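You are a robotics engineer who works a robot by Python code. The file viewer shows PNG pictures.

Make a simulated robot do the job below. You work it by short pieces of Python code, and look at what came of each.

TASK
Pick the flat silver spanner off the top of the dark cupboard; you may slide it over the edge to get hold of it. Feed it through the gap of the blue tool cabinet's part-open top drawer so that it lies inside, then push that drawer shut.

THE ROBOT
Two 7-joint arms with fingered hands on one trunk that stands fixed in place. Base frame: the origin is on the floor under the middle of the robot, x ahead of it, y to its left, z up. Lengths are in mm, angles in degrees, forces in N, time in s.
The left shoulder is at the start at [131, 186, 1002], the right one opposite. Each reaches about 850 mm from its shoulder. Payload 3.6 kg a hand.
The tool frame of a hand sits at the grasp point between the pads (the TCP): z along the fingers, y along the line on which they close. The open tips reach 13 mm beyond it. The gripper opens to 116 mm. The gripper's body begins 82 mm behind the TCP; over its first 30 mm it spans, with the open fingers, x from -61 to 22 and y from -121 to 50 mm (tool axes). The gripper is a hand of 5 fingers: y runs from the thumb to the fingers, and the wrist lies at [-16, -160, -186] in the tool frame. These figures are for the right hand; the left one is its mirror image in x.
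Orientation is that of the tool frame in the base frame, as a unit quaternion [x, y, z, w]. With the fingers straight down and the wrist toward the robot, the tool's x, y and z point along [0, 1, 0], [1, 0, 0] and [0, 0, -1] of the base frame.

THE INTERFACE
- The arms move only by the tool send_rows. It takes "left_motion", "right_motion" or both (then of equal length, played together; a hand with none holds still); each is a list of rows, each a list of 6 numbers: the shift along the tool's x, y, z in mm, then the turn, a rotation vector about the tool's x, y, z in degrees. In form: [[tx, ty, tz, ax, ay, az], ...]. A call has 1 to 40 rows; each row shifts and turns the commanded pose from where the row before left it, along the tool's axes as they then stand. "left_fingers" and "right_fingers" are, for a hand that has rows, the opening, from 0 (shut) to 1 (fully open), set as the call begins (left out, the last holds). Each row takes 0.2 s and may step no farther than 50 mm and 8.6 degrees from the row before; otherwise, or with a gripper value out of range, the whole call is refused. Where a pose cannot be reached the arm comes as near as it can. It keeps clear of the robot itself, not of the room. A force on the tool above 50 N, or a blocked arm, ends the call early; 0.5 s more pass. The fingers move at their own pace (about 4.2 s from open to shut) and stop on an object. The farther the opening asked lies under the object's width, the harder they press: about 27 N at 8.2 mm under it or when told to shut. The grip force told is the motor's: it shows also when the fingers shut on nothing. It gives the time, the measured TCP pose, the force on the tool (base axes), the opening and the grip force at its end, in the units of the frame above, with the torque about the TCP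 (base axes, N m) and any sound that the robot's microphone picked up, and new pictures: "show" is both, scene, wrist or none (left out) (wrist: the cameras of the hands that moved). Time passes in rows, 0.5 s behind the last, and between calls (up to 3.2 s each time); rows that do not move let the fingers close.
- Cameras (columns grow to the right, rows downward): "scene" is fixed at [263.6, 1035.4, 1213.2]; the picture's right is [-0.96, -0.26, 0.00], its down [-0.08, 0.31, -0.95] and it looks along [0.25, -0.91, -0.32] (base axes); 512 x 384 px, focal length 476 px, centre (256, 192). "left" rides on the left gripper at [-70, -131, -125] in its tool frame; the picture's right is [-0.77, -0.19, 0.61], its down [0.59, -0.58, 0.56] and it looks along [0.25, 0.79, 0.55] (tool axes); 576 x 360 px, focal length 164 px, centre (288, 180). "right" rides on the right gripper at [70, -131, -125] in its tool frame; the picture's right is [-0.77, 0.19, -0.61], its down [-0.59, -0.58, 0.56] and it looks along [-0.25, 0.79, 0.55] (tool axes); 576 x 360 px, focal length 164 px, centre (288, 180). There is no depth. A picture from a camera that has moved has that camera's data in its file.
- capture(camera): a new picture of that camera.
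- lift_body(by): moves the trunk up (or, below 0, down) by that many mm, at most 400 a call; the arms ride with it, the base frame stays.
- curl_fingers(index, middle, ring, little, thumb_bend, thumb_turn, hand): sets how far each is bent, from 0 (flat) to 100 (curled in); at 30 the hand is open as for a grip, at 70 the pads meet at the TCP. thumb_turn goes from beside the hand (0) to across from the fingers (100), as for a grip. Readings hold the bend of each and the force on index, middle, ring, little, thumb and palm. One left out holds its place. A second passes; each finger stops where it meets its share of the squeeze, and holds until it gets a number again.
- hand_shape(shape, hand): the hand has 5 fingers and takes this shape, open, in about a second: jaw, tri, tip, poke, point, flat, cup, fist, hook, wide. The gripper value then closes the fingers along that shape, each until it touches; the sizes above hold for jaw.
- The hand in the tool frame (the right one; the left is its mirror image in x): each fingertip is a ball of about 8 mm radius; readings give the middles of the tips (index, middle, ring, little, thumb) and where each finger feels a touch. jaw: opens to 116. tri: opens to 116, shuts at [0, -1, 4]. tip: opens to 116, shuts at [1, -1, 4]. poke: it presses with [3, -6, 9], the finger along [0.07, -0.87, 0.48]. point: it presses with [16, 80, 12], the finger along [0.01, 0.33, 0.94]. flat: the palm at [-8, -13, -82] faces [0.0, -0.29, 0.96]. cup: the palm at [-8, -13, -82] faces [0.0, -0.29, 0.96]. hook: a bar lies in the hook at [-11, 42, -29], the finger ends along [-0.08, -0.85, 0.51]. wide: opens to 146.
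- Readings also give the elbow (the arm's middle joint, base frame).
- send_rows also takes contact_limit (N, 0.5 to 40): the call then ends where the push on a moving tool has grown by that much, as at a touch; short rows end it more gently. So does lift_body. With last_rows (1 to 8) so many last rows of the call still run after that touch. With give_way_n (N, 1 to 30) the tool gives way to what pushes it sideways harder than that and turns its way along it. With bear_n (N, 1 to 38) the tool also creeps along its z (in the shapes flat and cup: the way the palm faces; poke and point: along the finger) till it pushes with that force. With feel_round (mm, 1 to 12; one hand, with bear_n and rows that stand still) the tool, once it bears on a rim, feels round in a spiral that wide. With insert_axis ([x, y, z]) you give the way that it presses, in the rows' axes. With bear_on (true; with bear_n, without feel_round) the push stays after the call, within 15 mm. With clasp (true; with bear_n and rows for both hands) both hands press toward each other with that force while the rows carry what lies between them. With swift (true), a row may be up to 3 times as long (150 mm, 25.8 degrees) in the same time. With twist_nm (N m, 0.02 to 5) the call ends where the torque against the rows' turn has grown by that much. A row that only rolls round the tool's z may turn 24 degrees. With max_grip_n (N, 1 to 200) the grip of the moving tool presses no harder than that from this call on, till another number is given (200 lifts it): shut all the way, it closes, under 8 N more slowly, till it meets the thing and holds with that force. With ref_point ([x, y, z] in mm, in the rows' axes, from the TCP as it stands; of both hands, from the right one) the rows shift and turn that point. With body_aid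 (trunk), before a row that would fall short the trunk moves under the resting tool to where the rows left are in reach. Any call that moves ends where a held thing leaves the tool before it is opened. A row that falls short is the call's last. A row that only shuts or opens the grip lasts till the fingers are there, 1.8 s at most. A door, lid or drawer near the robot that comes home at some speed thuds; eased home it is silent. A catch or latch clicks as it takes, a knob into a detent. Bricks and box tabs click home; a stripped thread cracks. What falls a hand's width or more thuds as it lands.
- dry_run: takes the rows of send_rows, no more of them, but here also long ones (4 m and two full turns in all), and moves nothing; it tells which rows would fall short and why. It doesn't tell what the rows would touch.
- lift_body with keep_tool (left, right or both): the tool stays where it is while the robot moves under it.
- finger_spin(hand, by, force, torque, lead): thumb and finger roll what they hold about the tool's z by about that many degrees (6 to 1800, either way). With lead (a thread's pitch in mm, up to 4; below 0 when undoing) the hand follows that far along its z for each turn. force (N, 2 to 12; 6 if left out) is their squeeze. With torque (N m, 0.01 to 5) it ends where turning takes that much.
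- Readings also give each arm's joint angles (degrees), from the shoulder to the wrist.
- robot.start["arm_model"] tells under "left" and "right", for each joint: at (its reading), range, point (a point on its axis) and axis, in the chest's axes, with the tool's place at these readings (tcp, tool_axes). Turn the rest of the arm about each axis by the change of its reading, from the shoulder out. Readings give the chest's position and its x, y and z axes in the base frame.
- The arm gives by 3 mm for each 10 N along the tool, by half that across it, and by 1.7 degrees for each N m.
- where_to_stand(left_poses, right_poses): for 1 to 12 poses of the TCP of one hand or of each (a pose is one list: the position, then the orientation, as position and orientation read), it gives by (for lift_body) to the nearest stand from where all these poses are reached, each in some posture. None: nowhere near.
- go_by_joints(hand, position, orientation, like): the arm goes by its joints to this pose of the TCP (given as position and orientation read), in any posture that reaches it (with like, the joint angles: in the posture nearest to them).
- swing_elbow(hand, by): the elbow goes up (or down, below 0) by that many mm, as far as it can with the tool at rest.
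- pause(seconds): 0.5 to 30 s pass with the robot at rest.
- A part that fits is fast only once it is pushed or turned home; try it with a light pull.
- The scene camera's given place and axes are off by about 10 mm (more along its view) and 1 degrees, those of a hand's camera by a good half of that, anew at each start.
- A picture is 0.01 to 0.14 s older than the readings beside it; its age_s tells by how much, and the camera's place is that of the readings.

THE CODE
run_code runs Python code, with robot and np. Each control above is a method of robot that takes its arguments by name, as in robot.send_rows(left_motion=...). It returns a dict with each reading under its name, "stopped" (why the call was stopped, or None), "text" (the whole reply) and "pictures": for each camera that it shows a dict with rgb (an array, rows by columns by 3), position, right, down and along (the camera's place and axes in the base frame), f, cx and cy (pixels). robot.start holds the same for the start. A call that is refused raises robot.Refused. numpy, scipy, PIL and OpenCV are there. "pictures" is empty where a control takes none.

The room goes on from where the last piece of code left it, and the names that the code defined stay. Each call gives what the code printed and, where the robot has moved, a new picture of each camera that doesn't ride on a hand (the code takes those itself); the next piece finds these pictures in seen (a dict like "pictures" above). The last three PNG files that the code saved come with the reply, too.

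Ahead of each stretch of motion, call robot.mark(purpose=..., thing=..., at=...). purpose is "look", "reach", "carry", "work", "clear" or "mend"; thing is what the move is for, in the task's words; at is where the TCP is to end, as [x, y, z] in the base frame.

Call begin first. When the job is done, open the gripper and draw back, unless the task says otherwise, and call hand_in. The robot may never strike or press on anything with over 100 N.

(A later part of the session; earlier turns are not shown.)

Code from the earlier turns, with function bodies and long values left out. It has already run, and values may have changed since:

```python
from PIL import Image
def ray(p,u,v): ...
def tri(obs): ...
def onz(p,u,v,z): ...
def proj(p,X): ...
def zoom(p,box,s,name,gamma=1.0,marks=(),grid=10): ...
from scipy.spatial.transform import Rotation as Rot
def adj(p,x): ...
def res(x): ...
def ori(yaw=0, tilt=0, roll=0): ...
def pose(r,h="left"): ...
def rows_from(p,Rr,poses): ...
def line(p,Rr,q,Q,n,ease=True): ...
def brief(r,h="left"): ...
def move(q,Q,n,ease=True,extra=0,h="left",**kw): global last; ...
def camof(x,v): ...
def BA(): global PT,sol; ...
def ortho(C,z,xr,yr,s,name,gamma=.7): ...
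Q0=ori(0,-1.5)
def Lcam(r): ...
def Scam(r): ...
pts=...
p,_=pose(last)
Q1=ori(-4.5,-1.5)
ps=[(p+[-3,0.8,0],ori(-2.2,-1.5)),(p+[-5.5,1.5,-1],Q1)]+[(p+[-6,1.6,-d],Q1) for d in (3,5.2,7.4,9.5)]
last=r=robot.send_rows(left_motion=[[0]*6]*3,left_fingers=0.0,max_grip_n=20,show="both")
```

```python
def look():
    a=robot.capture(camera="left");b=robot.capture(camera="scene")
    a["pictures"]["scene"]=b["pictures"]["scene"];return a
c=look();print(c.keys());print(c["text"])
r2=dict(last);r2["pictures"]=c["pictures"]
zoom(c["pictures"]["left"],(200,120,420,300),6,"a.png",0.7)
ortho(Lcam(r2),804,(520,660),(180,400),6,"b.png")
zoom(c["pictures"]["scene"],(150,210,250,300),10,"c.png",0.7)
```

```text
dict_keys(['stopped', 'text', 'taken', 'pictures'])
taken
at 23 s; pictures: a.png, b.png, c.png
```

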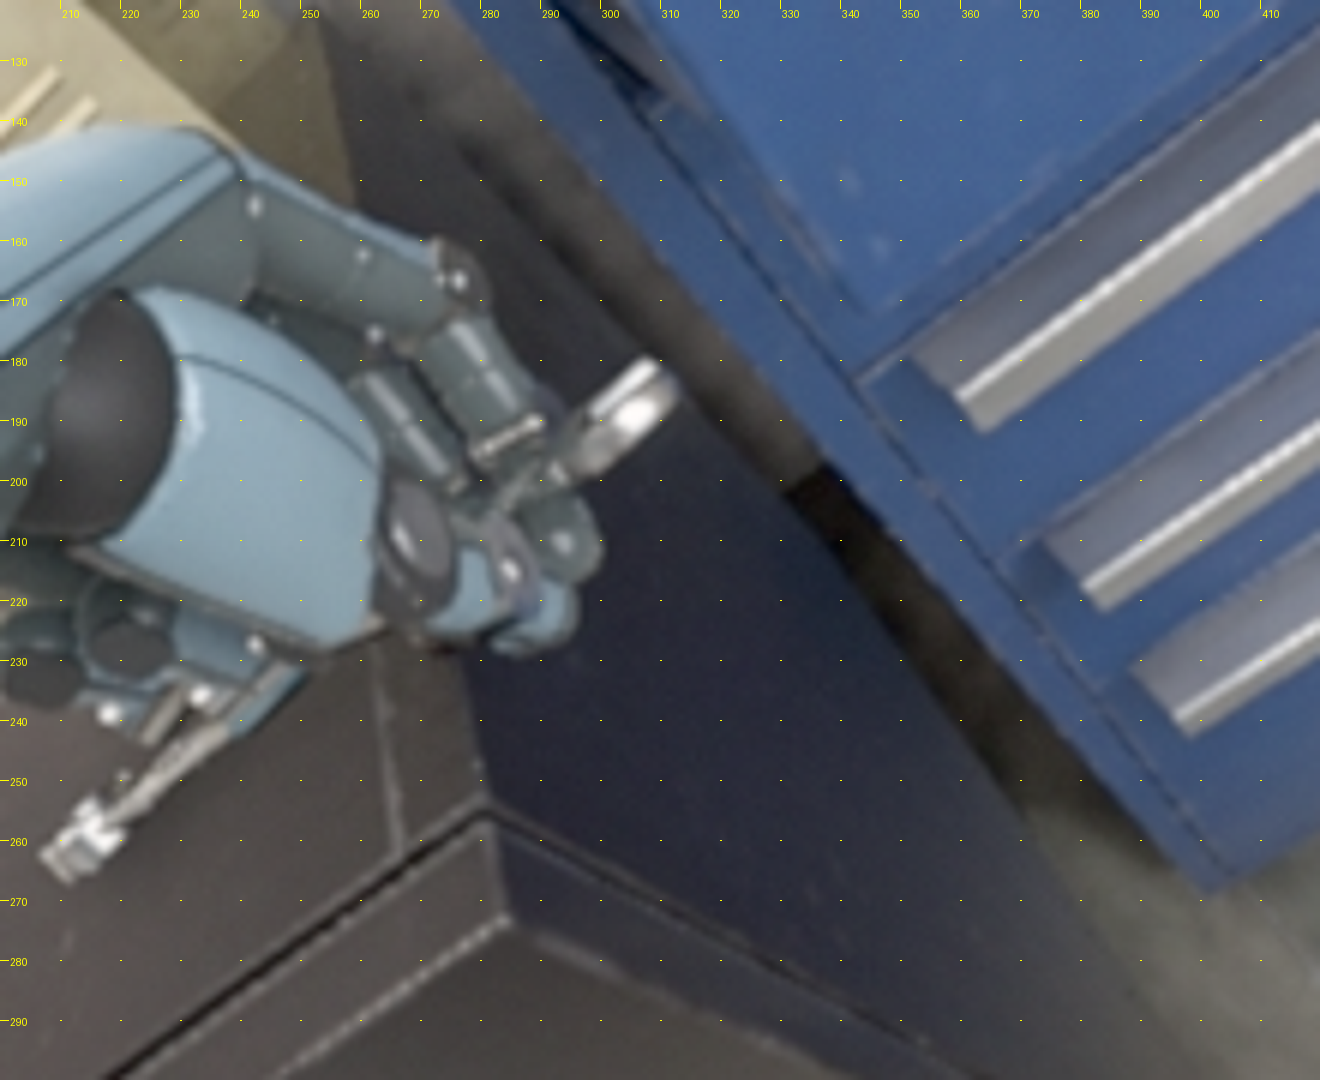

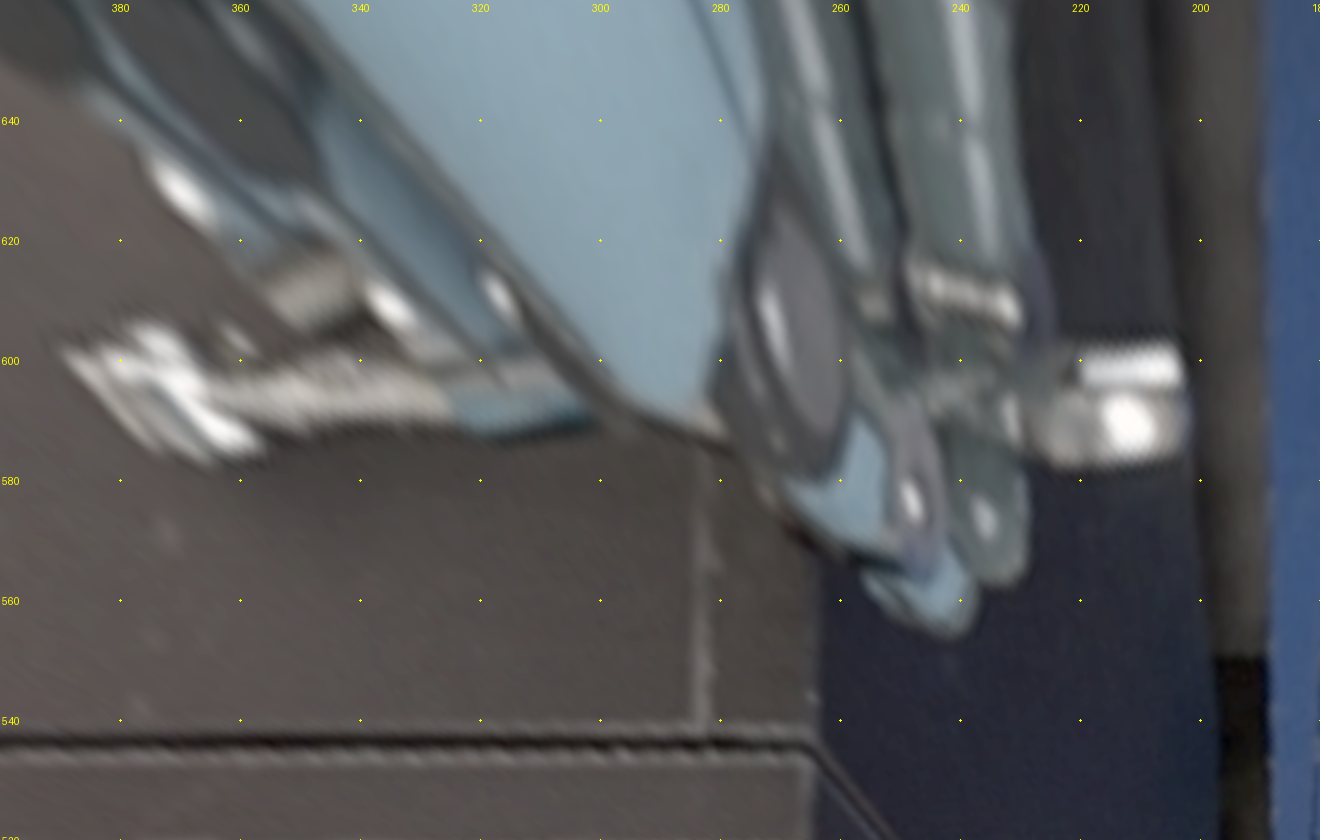

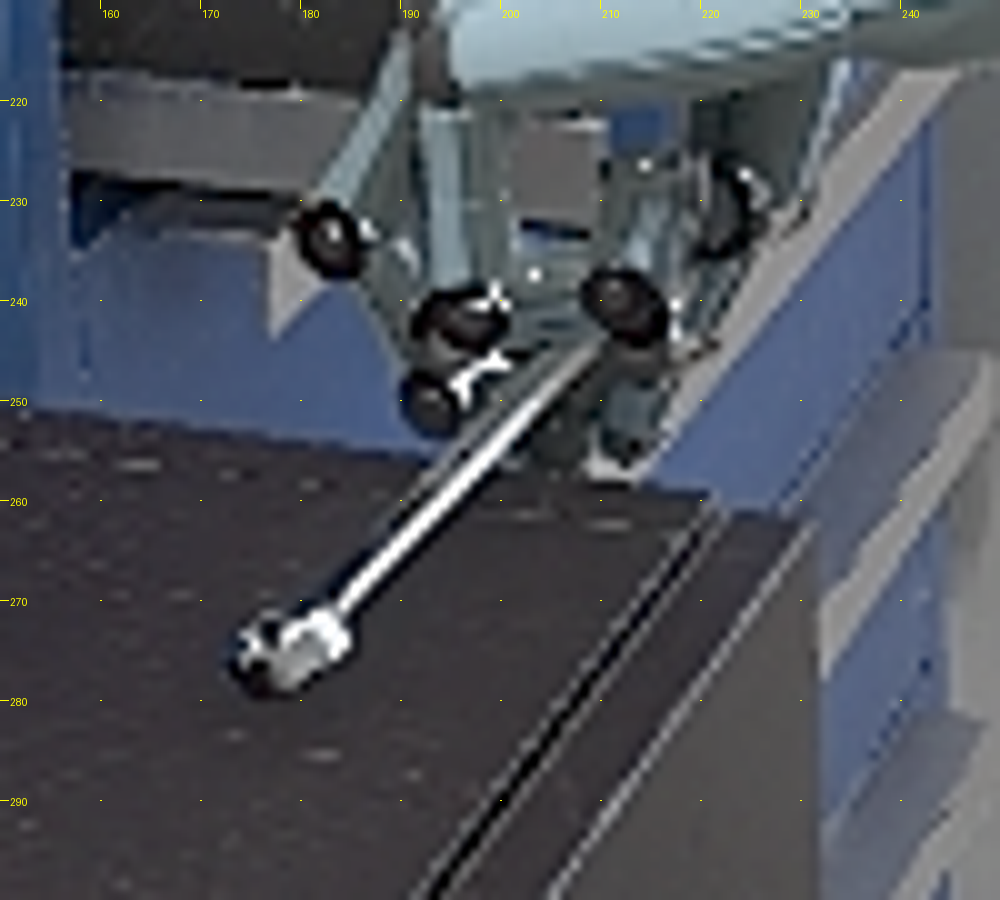

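```python
def avg(cam,n=6):
    ps=[robot.capture(camera=cam)["pictures"][cam] for _ in range(n)]
    q=dict(ps[0]);q["rgb"]=np.mean([p["rgb"] for p in ps],0).round().astype(np.uint8);return q
r2["pictures"]={"left":avg("left"),"scene":avg("scene")}
CL,CS=Lcam(r2),Scam(r2);p,Rr=pose(last)
def plane(C,a,b):
    o,d1=ray(C,*a);_,d2=ray(C,*b);n=np.cross(d1,d2);n/=np.linalg.norm(n);return n,n@o
def line_at(pl1,pl2,y):
    return np.linalg.solve(np.array([pl1[0],pl2[0],[0,1,0]]),[pl1[1],pl2[1],y])
a=plane(CS,(184,270.7),(207,246.5));b=plane(CL,(221.5,254),(292,198.7))
for y in (220,238,247,256,300,350):
    X=line_at(a,b,y);print(X.round(1),Rr.inv().apply(X-p).round(1))
tips=[p+Rr.apply(t) for t in last["left_fingertips"]]
zoom(CL,(245,160,335,240),13,"a.png",0.6,marks=tips)
zoom(CS,(170,215,240,285),15,"b.png",0.5,marks=tips)
Rp=avg("right");print(proj(Rp,p))
Image.fromarray(r2["pictures"]["left"]["rgb"]).resize((1152,720),Image.LANCZOS).save("c.png")
```

```text
[568.6 220.  822.4] [-27.1  -5.6 -17.8]
[570.3 238.  821.3] [ -9.1  -5.4 -16.6]
[571.2 247.  820.8] [ -0.   -5.2 -16. ]
[572.1 256.  820.2] [  9.   -5.1 -15.4]
[576.3 300.  817.4] [ 53.2  -4.4 -12.6]
[581.  350.  814.3] [103.4  -3.6  -9.4]
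[-30.51709836 103.7570794 ]
at 23 s; pictures: a.png, b.png, c.png
```

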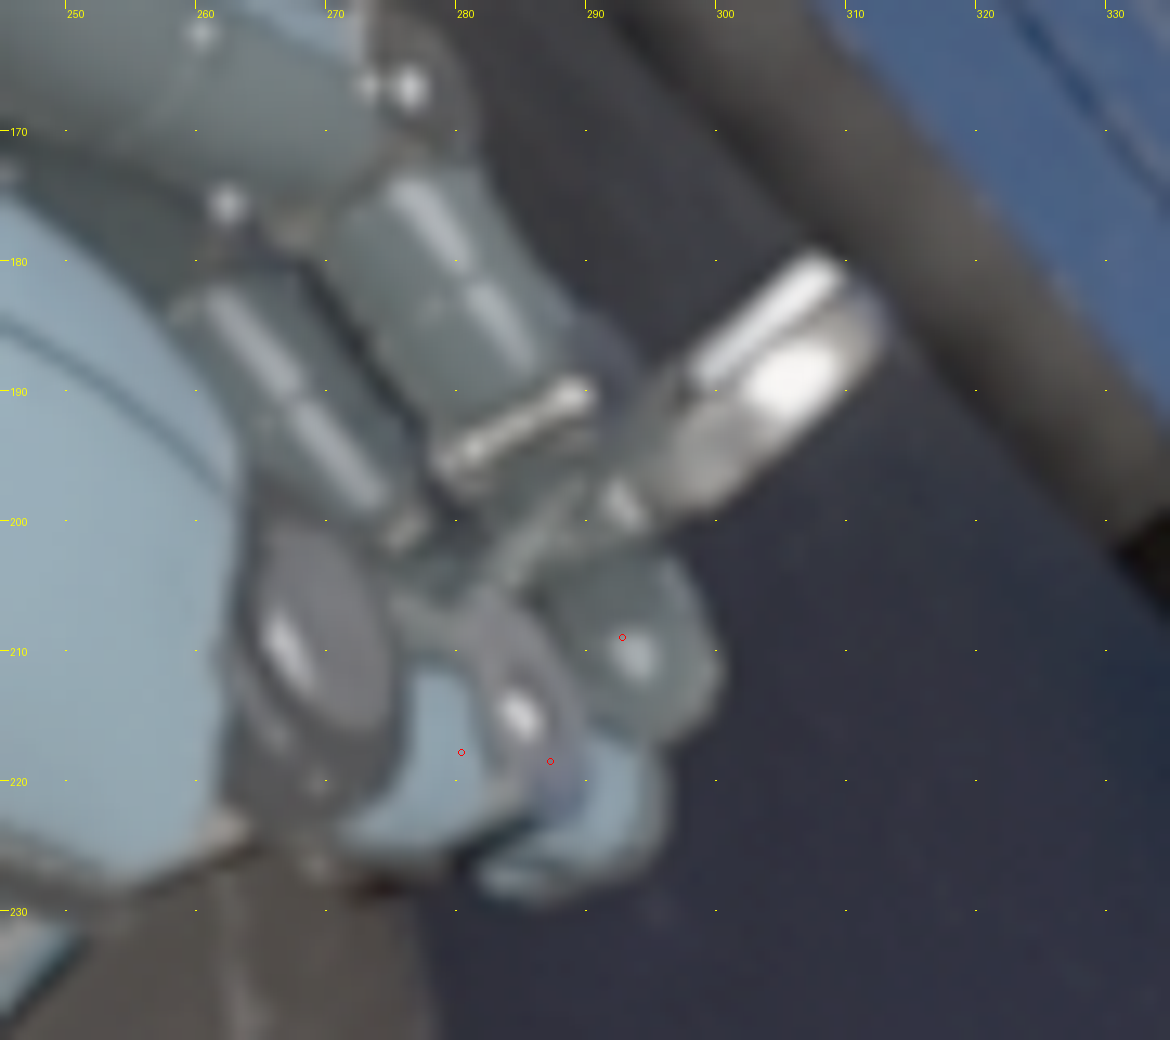

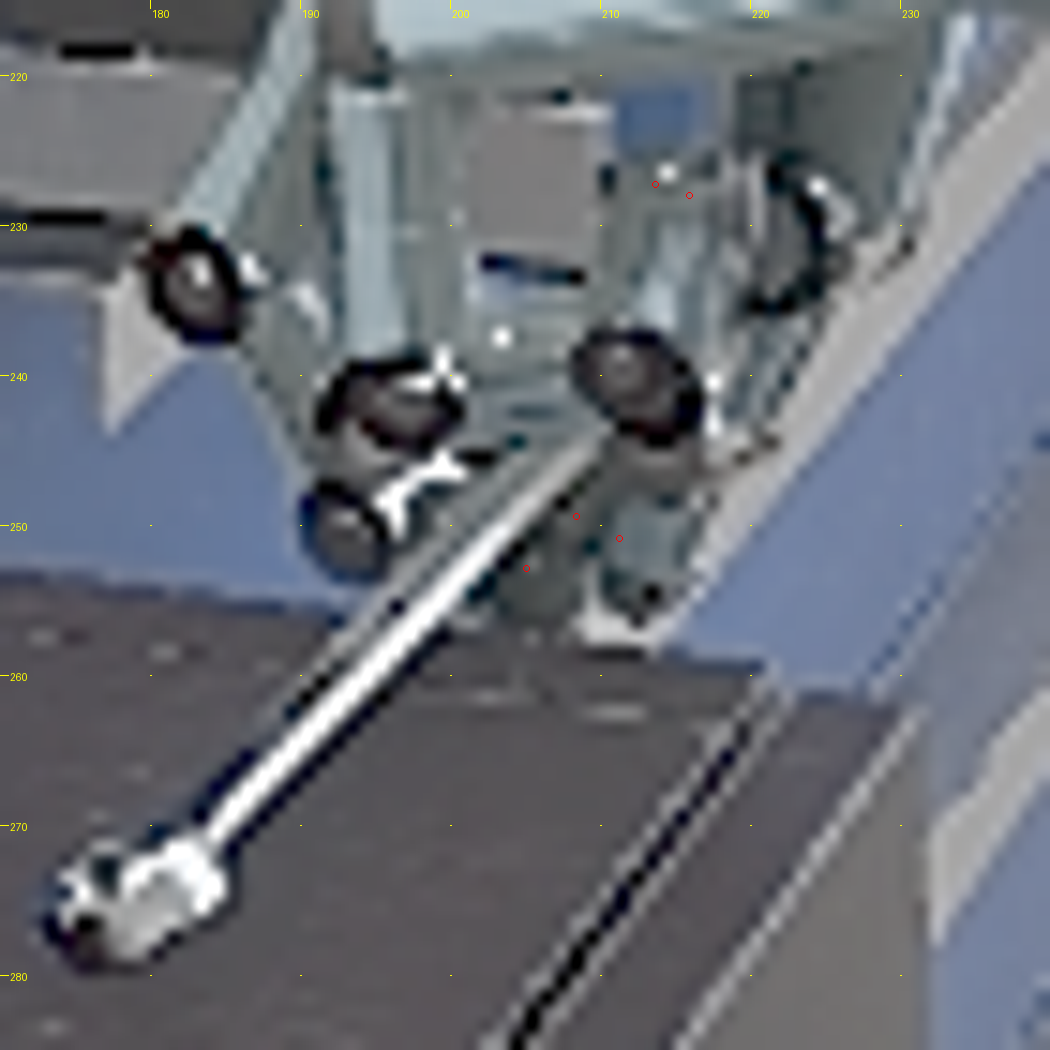

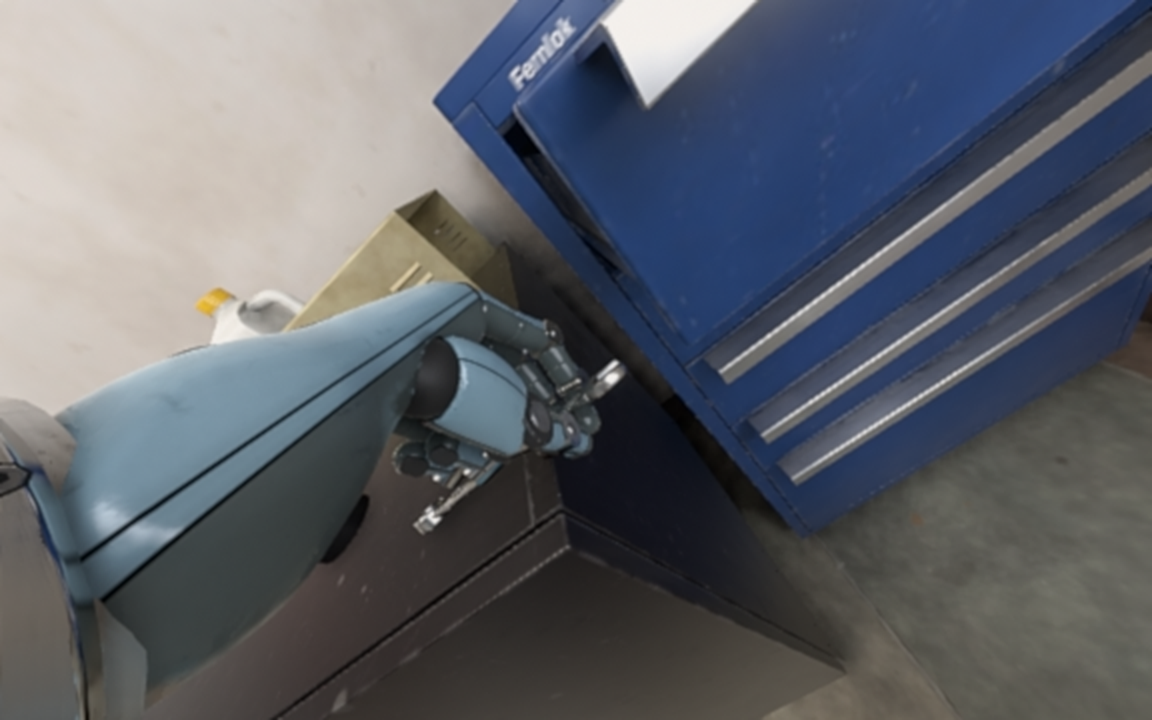

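```python
last=r=robot.pause(seconds=0.5)
print(r["text"])
c=look();r2=dict(last);r2["pictures"]=c["pictures"]
zoom(c["pictures"]["left"],(200,120,420,300),6,"a.png",0.7)
zoom(c["pictures"]["scene"],(150,210,250,300),10,"c.png",0.7)
```

```text
clock: 23.1
left_position: [576.9, 246.7, 804.9]
left_orientation: [0.734, 0.679, 0.011, 0.011]
left_force: [0.1, -0.4, 0.1]
left_mean force: [0.28, -0.02, 0.22]
left_torque: [0.02, 0.01, 0.02]
left_gripper_width: 0.0
left_grasp_force: 20.1
left_shape: tri
left_bend: [71.0, 72.0, 96.0, 97.0, 71.0, 100.0]
left_finger forces: [0.0, 0.0, 0.0, 0.0, 0.0, 0.1]
left_fingertips: [[-8.8, 3.1, 4.7], [9.2, 2.3, 4.6], [25.0, -27.2, -52.8], [36.7, -29.0, -61.6], [0.0, -6.5, 1.5]]
left_joint angles: [32.4, 62.1, -0.2, 130.0, 43.9, -80.7, 39.2]
left_elbow: [223.6, 456.1, 851.8]
right_position: [504.8, -267.1, 1112.8]
right_orientation: [0.707, 0.707, -0.001, -0.001]
right_force: [-0.4, -0.3, -0.6]
right_mean force: [-0.14, -0.03, 0.07]
right_torque: [0.0, -0.02, 0.02]
right_gripper_width: 115.7
right_grasp_force: 0.1
right_shape: jaw
right_bend: [30.0, 30.0, 30.0, 30.0, 30.0, 98.0]
right_finger forces: [0.1, 0.1, 0.1, 0.1, 0.0, 0.0]
right_fingertips: [[9.1, 66.4, 4.9], [-9.9, 65.6, 4.7], [-28.1, 66.0, 0.1], [-43.3, 65.3, -19.9], [-0.6, -67.3, 3.8]]
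right_joint angles: [90.2, 86.5, -7.9, 113.4, 85.6, -109.8, 45.1]
right_elbow: [273.0, -456.7, 1077.4]
trunk travel left (down, up): [-187.0, 575.0]
chest position: [86.8, 0.0, 994.6]
chest axes: [[0.9571, 0.0, -0.2897], [0.0, 1.0, 0.0], [0.2897, 0.0, 0.9571]]
at 23 s; pictures: scene, a.png, c.png
```

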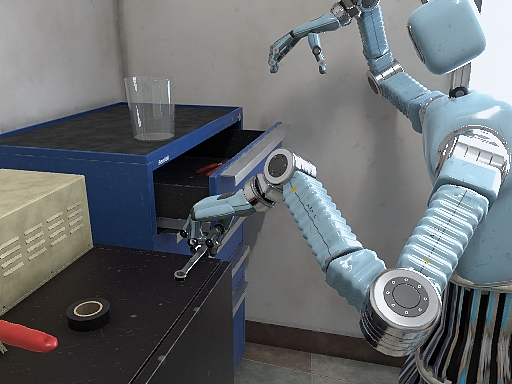

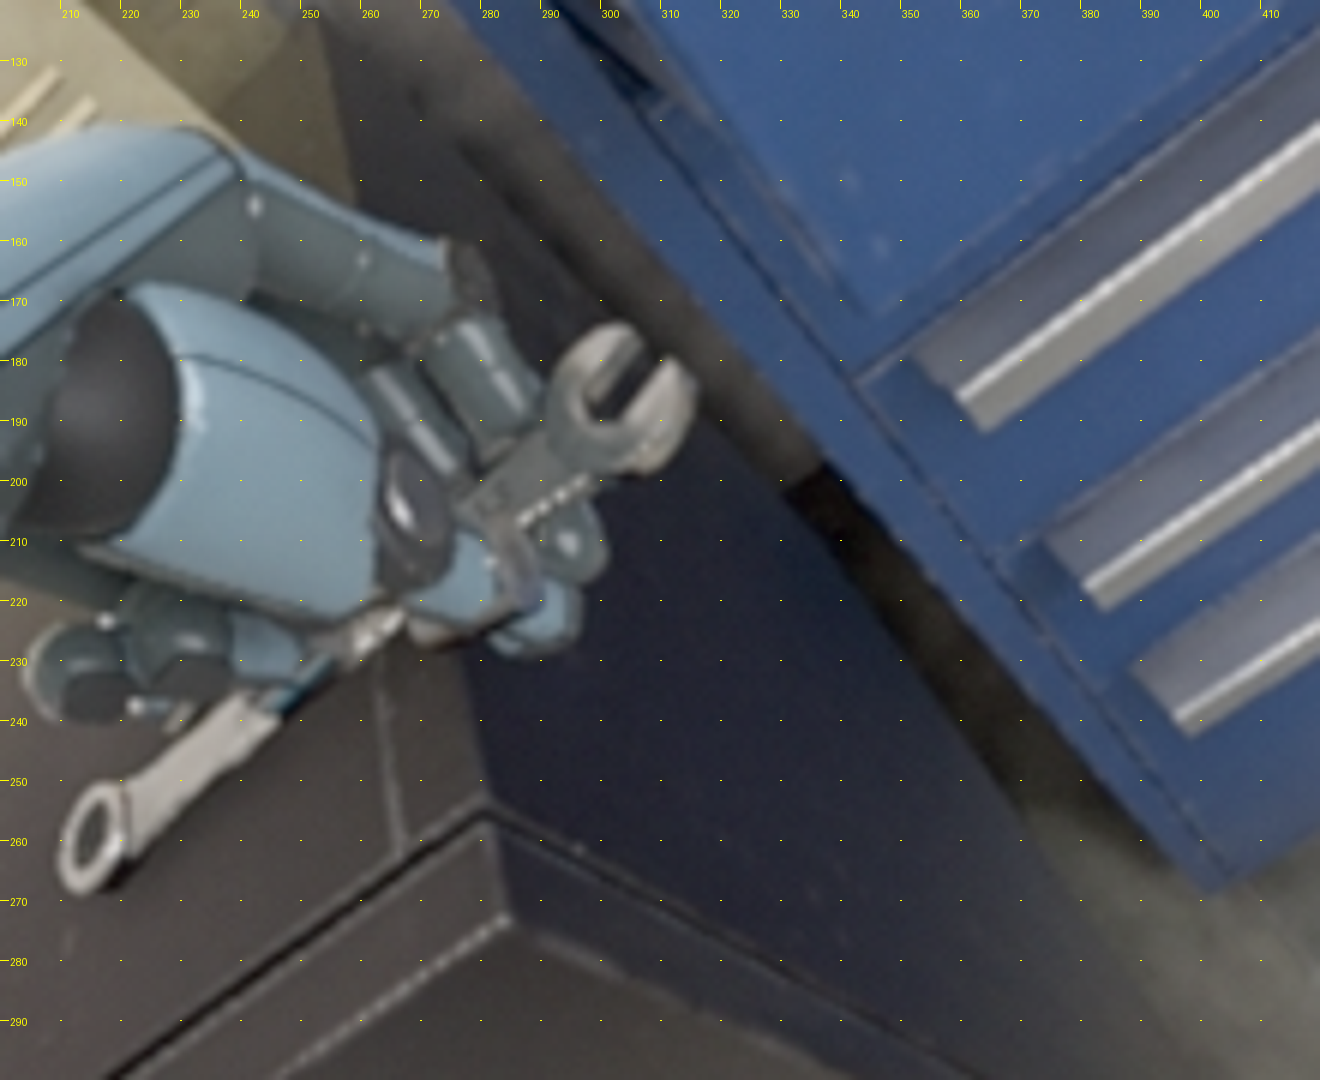

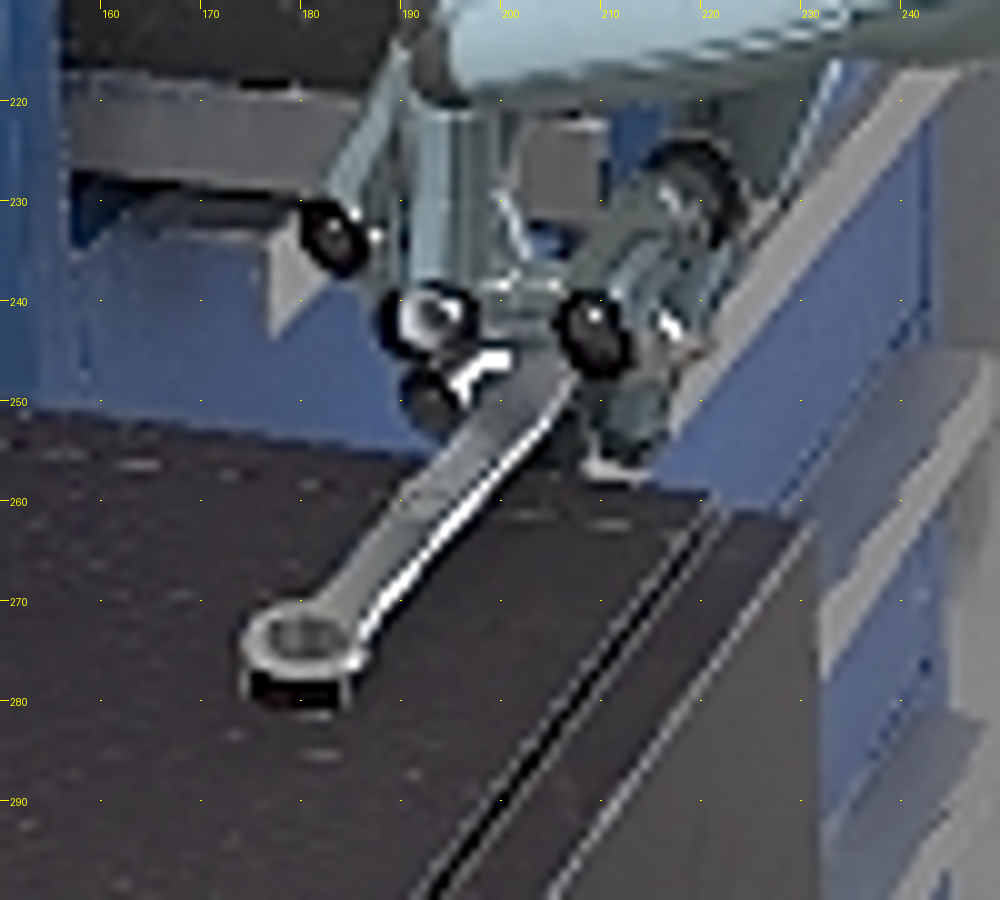

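```python
CL,CS=Lcam(r2),Scam(r2);p,Rr=pose(last)
print("ring",tri([(CS,180,272.5),(CL,215.5,259.3)]))
def toolpt(C,u,v,p,Rr,xt):
    o,d=ray(C,u,v);o=Rr.inv().apply(o-p);d=Rr.inv().apply(d);return (o+d*(xt-o[0])/d[0]).round(1)
# hand outline from the hover picture
pH,RH=np.array([579.6,465.6,864.8]),Rot.from_quat([0.611,0.792,-0.001,-0.001])
for n,(u,v,xt) in {"littleDIP":(160,265.5,48),"littlePIP":(140,267.5,52),"ringPIP":(132,269,36),"midPIP":(108,256,19),"midDIP":(120.5,277,18),"ringMCP":(132,227,34),"littleMCP":(137,234,52),"thumbMCP":(166.5,244,10),"back1":(131,217,10),"back2":(142,208,10),"back3":(165,200,10),"back4":(197,188,16),"wristtop":(201,182,16),"wristtop2":(212,170,16),"heel":(215,221,30),"wristbot":(228,213,16),"wristbot2":(241,205,16)}.items():
    print(n,toolpt(CS,u,v,pH,RH,xt))
print("now")
for n,(u,v,xt) in {"littleDIP":(208,242,48),"ringDIP":(210,245,34),"midPIP":(183,234,19),"midDIP":(193,250.5,18),"thumbMCP":(219,229,10),"thumbIP":(213,246,9)}.items():
    print(n,toolpt(CS,u,v,p,Rr,xt))
way=[([576,250,808],ori(0,-52)),([576,250,830],ori(0,-52)),([570,250,990],ori(0,0)),([625,20,1010],ori(0,30)),([625,20,815],ori(0,30))]
print(robot.dry_run(left_motion=rows_from(p,Q1,way))["text"])
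```

```text
ring (array([586. , 359.3, 811.4]), [1.3, 1.3])
littleDIP [ 48.  -21.7 -41.5]
littlePIP [ 52.    5.  -40.6]
ringPIP [ 36.   21.1 -29.7]
midPIP [ 19.   58.9 -41.5]
midDIP [18.  44.5 -7. ]
ringMCP [ 34.   15.9 -93.1]
littleMCP [ 52.    4.9 -90.6]
thumbMCP [ 10.  -24.6 -56.1]
back1 [ 10.   23.  -98.1]
back2 [  10.     6.3 -111.7]
back3 [  10.   -26.9 -123.6]
back4 [  16.   -73.2 -143.2]
wristtop [  16.   -79.1 -151.8]
wristtop2 [  16.   -94.7 -168.8]
heel [  30.   -97.7 -100.1]
wristbot [  16.  -114.8 -106.4]
wristbot2 [  16.  -133.1 -118.3]
now
littleDIP [ 48.  -22.1 -41.7]
ringDIP [ 34.  -19.5 -28.9]
midPIP [ 19.   44.5 -33.5]
midDIP [18.  24.1 -1.7]
thumbMCP [ 10.  -27.2 -52.9]
thumbIP [  9.  -14.3 -14.6]
left hand would fall short: row 3 (row 3: joint 4 at its end (1 is at the shoulder); short by 113.0 mm and 37.0 degrees; another posture of the arm reaches the last pose; with body_aid the robot looks for a place from which the rows are in reach)
left fingertips at the last pose, as now bent (base frame): [[625.0, 12.0, 809.0], [625.0, 30.0, 810.0], [628.0, 46.0, 874.0], [631.0, 58.0, 883.0], [619.0, 21.0, 816.0]]
at 23 s; pictures: scene
```

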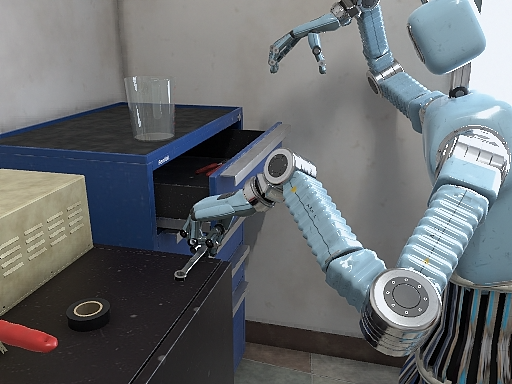

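```python
robot.mark(purpose="mend",thing="flat silver spanner",at=[580,251,807])
p,_=pose(last);n=14
ps=[]
for i in range(1,n+1):
    s=0.5-0.5*np.cos(np.pi*i/n)
    ps.append((p+np.array([11*s,4.5*max(0,(s-0.6)/0.4),8.5*min(1,s/0.7)]),ori(-4.5+3.5*s,-1.5-48.5*s,4*s)))
Q2=ps[-1][1]
rows=rows_from(p,Q1,ps)
d=robot.dry_run(left_motion=rows)["text"];print(d)
if d.startswith("every"):
    last=r=robot.send_rows(left_motion=rows,contact_limit=5,show="both")
    brief(r)
    zoom(r["pictures"]["left"],(200,120,420,300),6,"a.png",0.7)
    zoom(r["pictures"]["scene"],(150,200,270,300),10,"c.png",0.7)
```

```text
every row is in reach
left fingertips at the last pose, as now bent (base frame): [[593.0, 243.0, 812.0], [592.0, 261.0, 813.0], [530.0, 277.0, 828.0], [522.0, 288.0, 833.0], [585.0, 252.0, 807.0]]
stopped: None t 26.2
  left_position [586.8, 251.0, 813.6]
  left_orientation [0.658, 0.622, 0.319, 0.28]
  left_force [0.1, 0.8, -0.1]
  left_torque [-0.01, 0.01, 0.03]
  left_gripper_width 0.0
  left_grasp_force 19.9
  left_shape tri
  left_bend [72.0, 72.0, 100.0, 100.0, 72.0, 100.0]
  left_finger forces [0.2, 0.0, 0.0, 0.0, 0.0, 0.0]
  left_fingertips [[-10.1, 0.8, 5.0], [7.6, -0.1, 4.5], [26.2, -24.3, -65.1], [38.1, -26.9, -71.1], [-0.8, -5.4, 2.2]]
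  left_joint angles [4.1, 29.2, 3.4, 130.5, -16.6, -22.7, 39.6]
  left_elbow [78.8, 349.6, 717.6]
at 26 s; pictures: scene, a.png, c.png
```

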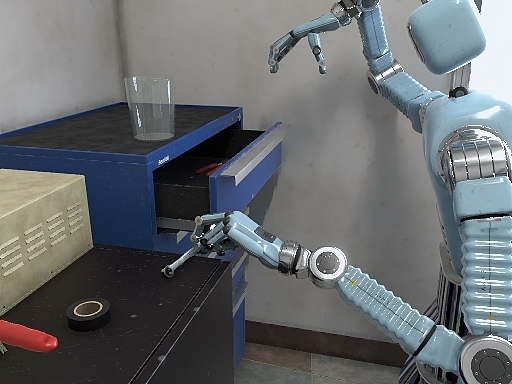

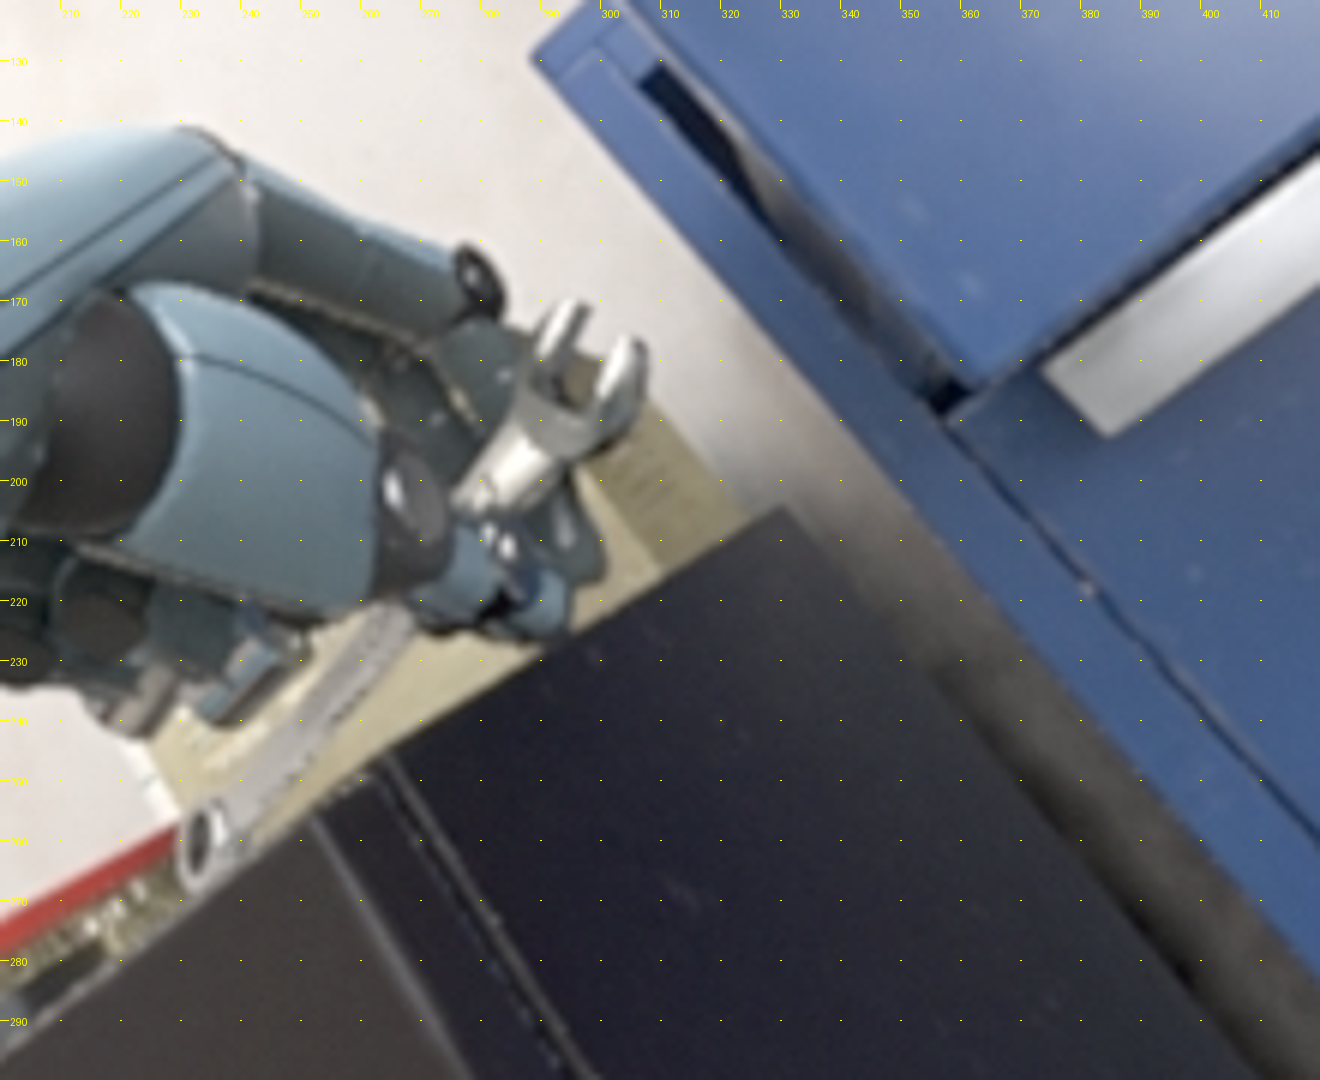

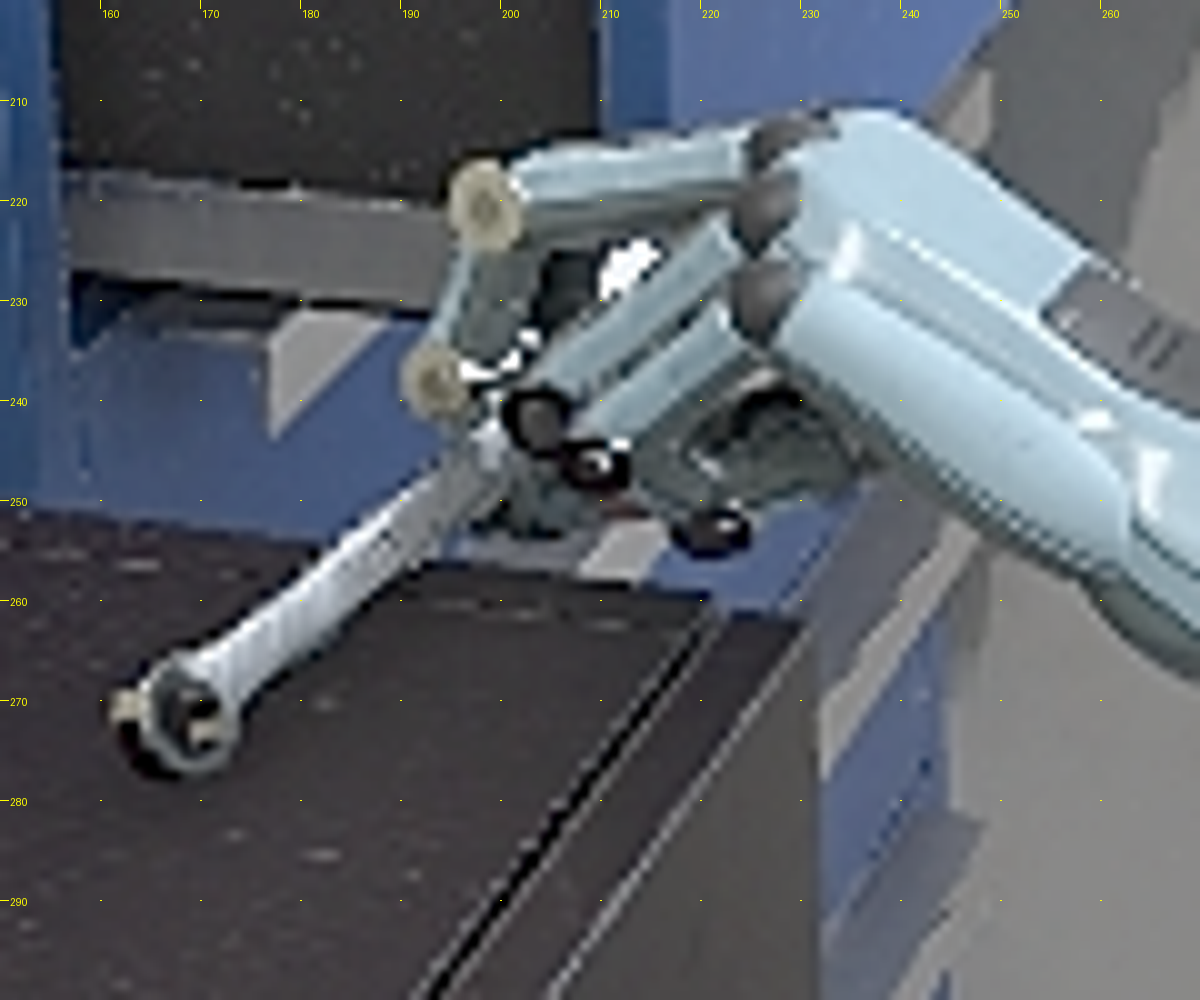

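```python
CL,CS=Lcam(last),Scam(last);p,Rr=pose(last)
ring=tri([(CS,169,271.5),(CL,233.3,260.7)]);print("ring",ring)
print("jaw upper",tri([(CS,214.5,225),(CL,295.5,170.5)]))
a=plane(CS,(173,267.5),(197,247));b=plane(CL,(238,256),(287,195))
for y in (230,242,251,260,300,350):
    X=line_at(a,b,y);print(X.round(1),Rr.inv().apply(X-p).round(1))
print("corner door",tri([(CS,231.3,262.3),(CL,251.5,255.5)]),"corner side",tri([(CS,222,259.5),(CL,264,245.5)]))
print(CL["position"])
```

```text
ring (array([607.3, 360.2, 811.5]), [0.3, 0.3])
jaw upper (array([576.7, 209. , 841. ]), [0.7, 0.7])
[578.4 230.  827.1] [-20.2   6.4 -15.7]
[581.2 242.  825.6] [ -8.2   6.3 -12.2]
[583.4 251.  824.5] [ 0.7  6.2 -9.6]
[585.6 260.  823.4] [ 9.6  6.1 -6.9]
[595.2 300.  818.4] [49.4  5.6  4.8]
[607.1 350.  812.1] [99.1  5.  19.4]
corner door (array([522.5, 269.1, 796.1]), [0.4, 0.4]) corner side (array([541.7, 267.1, 797.8]), [0.2, 0.2])
[409.99080586 185.74259346 789.93801205]
at 26 s; pictures: none, as the robot has not moved
```

```python
p,_=pose(last)
ps=line(p,Q2,p+[12,0,-5],Q2,6,ease=False)
last=r=robot.send_rows(left_motion=rows_from(p,Q2,ps)+[[0]*6],left_fingers=0.3,contact_limit=5,show="both")
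brief(r)
zoom(r["pictures"]["left"],(200,120,420,300),6,"a.png",0.7)
zoom(r["pictures"]["scene"],(140,200,260,300),10,"c.png",0.7)
```

```text
stopped: None t 27.8
  left_position [601.2, 251.4, 807.9]
  left_orientation [0.657, 0.624, 0.319, 0.278]
  left_force [0.2, 0.2, 0.7]
  left_torque [-0.01, -0.02, 0.0]
  left_gripper_width 33.3
  left_grasp_force 0.1
  left_shape tri
  left_bend [58.0, 58.0, 95.0, 96.0, 59.0, 100.0]
  left_finger forces [0.0, 0.0, 0.0, 0.1, 0.1, 0.1]
  left_fingertips [[-8.9, 25.5, 5.0], [9.0, 24.3, 3.6], [24.8, -26.8, -50.8], [36.4, -28.7, -60.0], [0.0, -24.4, 3.8]]
  left_joint angles [6.1, 28.8, 3.0, 127.7, -16.8, -22.0, 39.4]
  left_elbow [90.8, 343.4, 715.7]
at 28 s; pictures: scene, a.png, c.png
```

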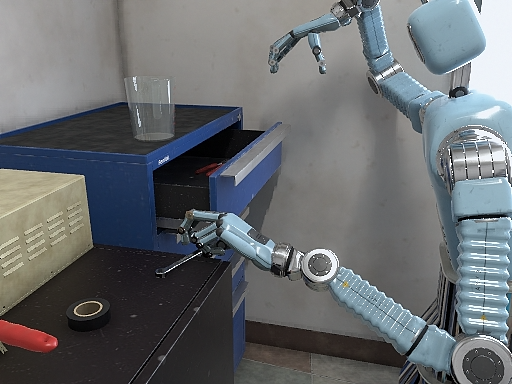

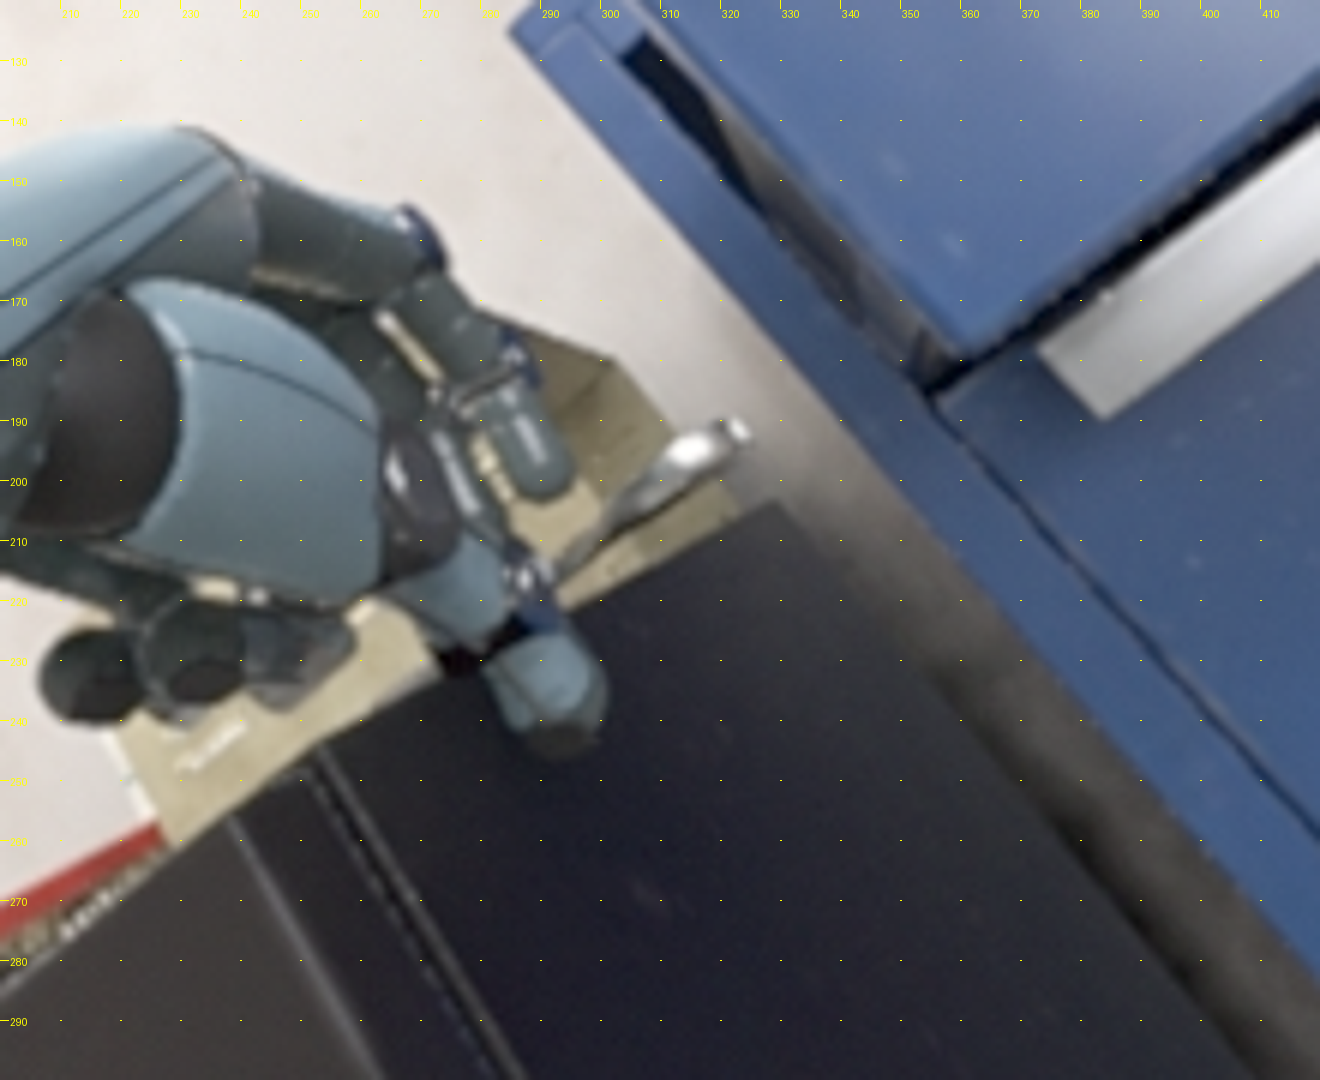

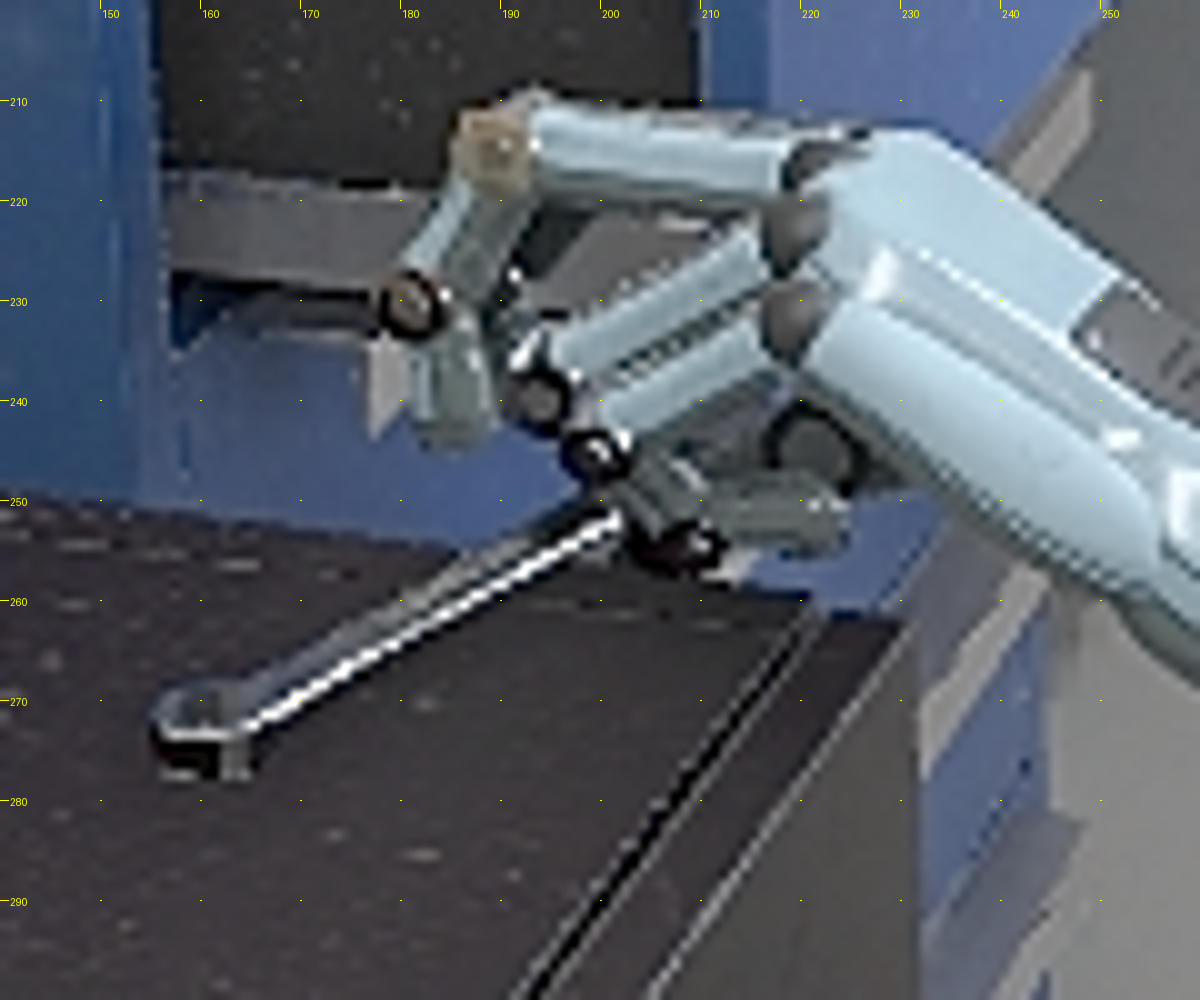

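```python
CL,CS=Lcam(last),Scam(last);p,Rr=pose(last)
a=plane(CS,(164,273),(202,251.8));b=plane(CL,(270,233.5),(297,211.5))
for y in (230,242,251,260,300,350):
    X=line_at(a,b,y);print(X.round(1),Rr.inv().apply(X-p).round(1))
print("ring",onz(CS,160.7,270.7,810))
print(np.round([p+Rr.apply(t) for t in last["left_fingertips"]],1))
ortho(CS,805,(540,680),(180,400),6,"a.png")
```

```text
[582.2 230.  799.9] [-22.3 -16.9 -10.1]
[586.  242.  800.2] [-10.2 -15.   -7.1]
[588.8 251.  800.5] [ -1.2 -13.6  -4.7]
[591.7 260.  800.7] [  7.9 -12.2  -2.4]
[604.3 300.  801.8] [48.1 -5.9  7.9]
[620.1 350.  803.1] [98.3  1.9 20.8]
ring [624.4 358.1 810. ]
[[621.3 241.  823.5]
 [619.7 258.9 824.8]
 [545.5 276.3 821.8]
 [537.4 287.6 827.1]
 [588.4 253.2 786.8]]
at 28 s; pictures: a.png
```

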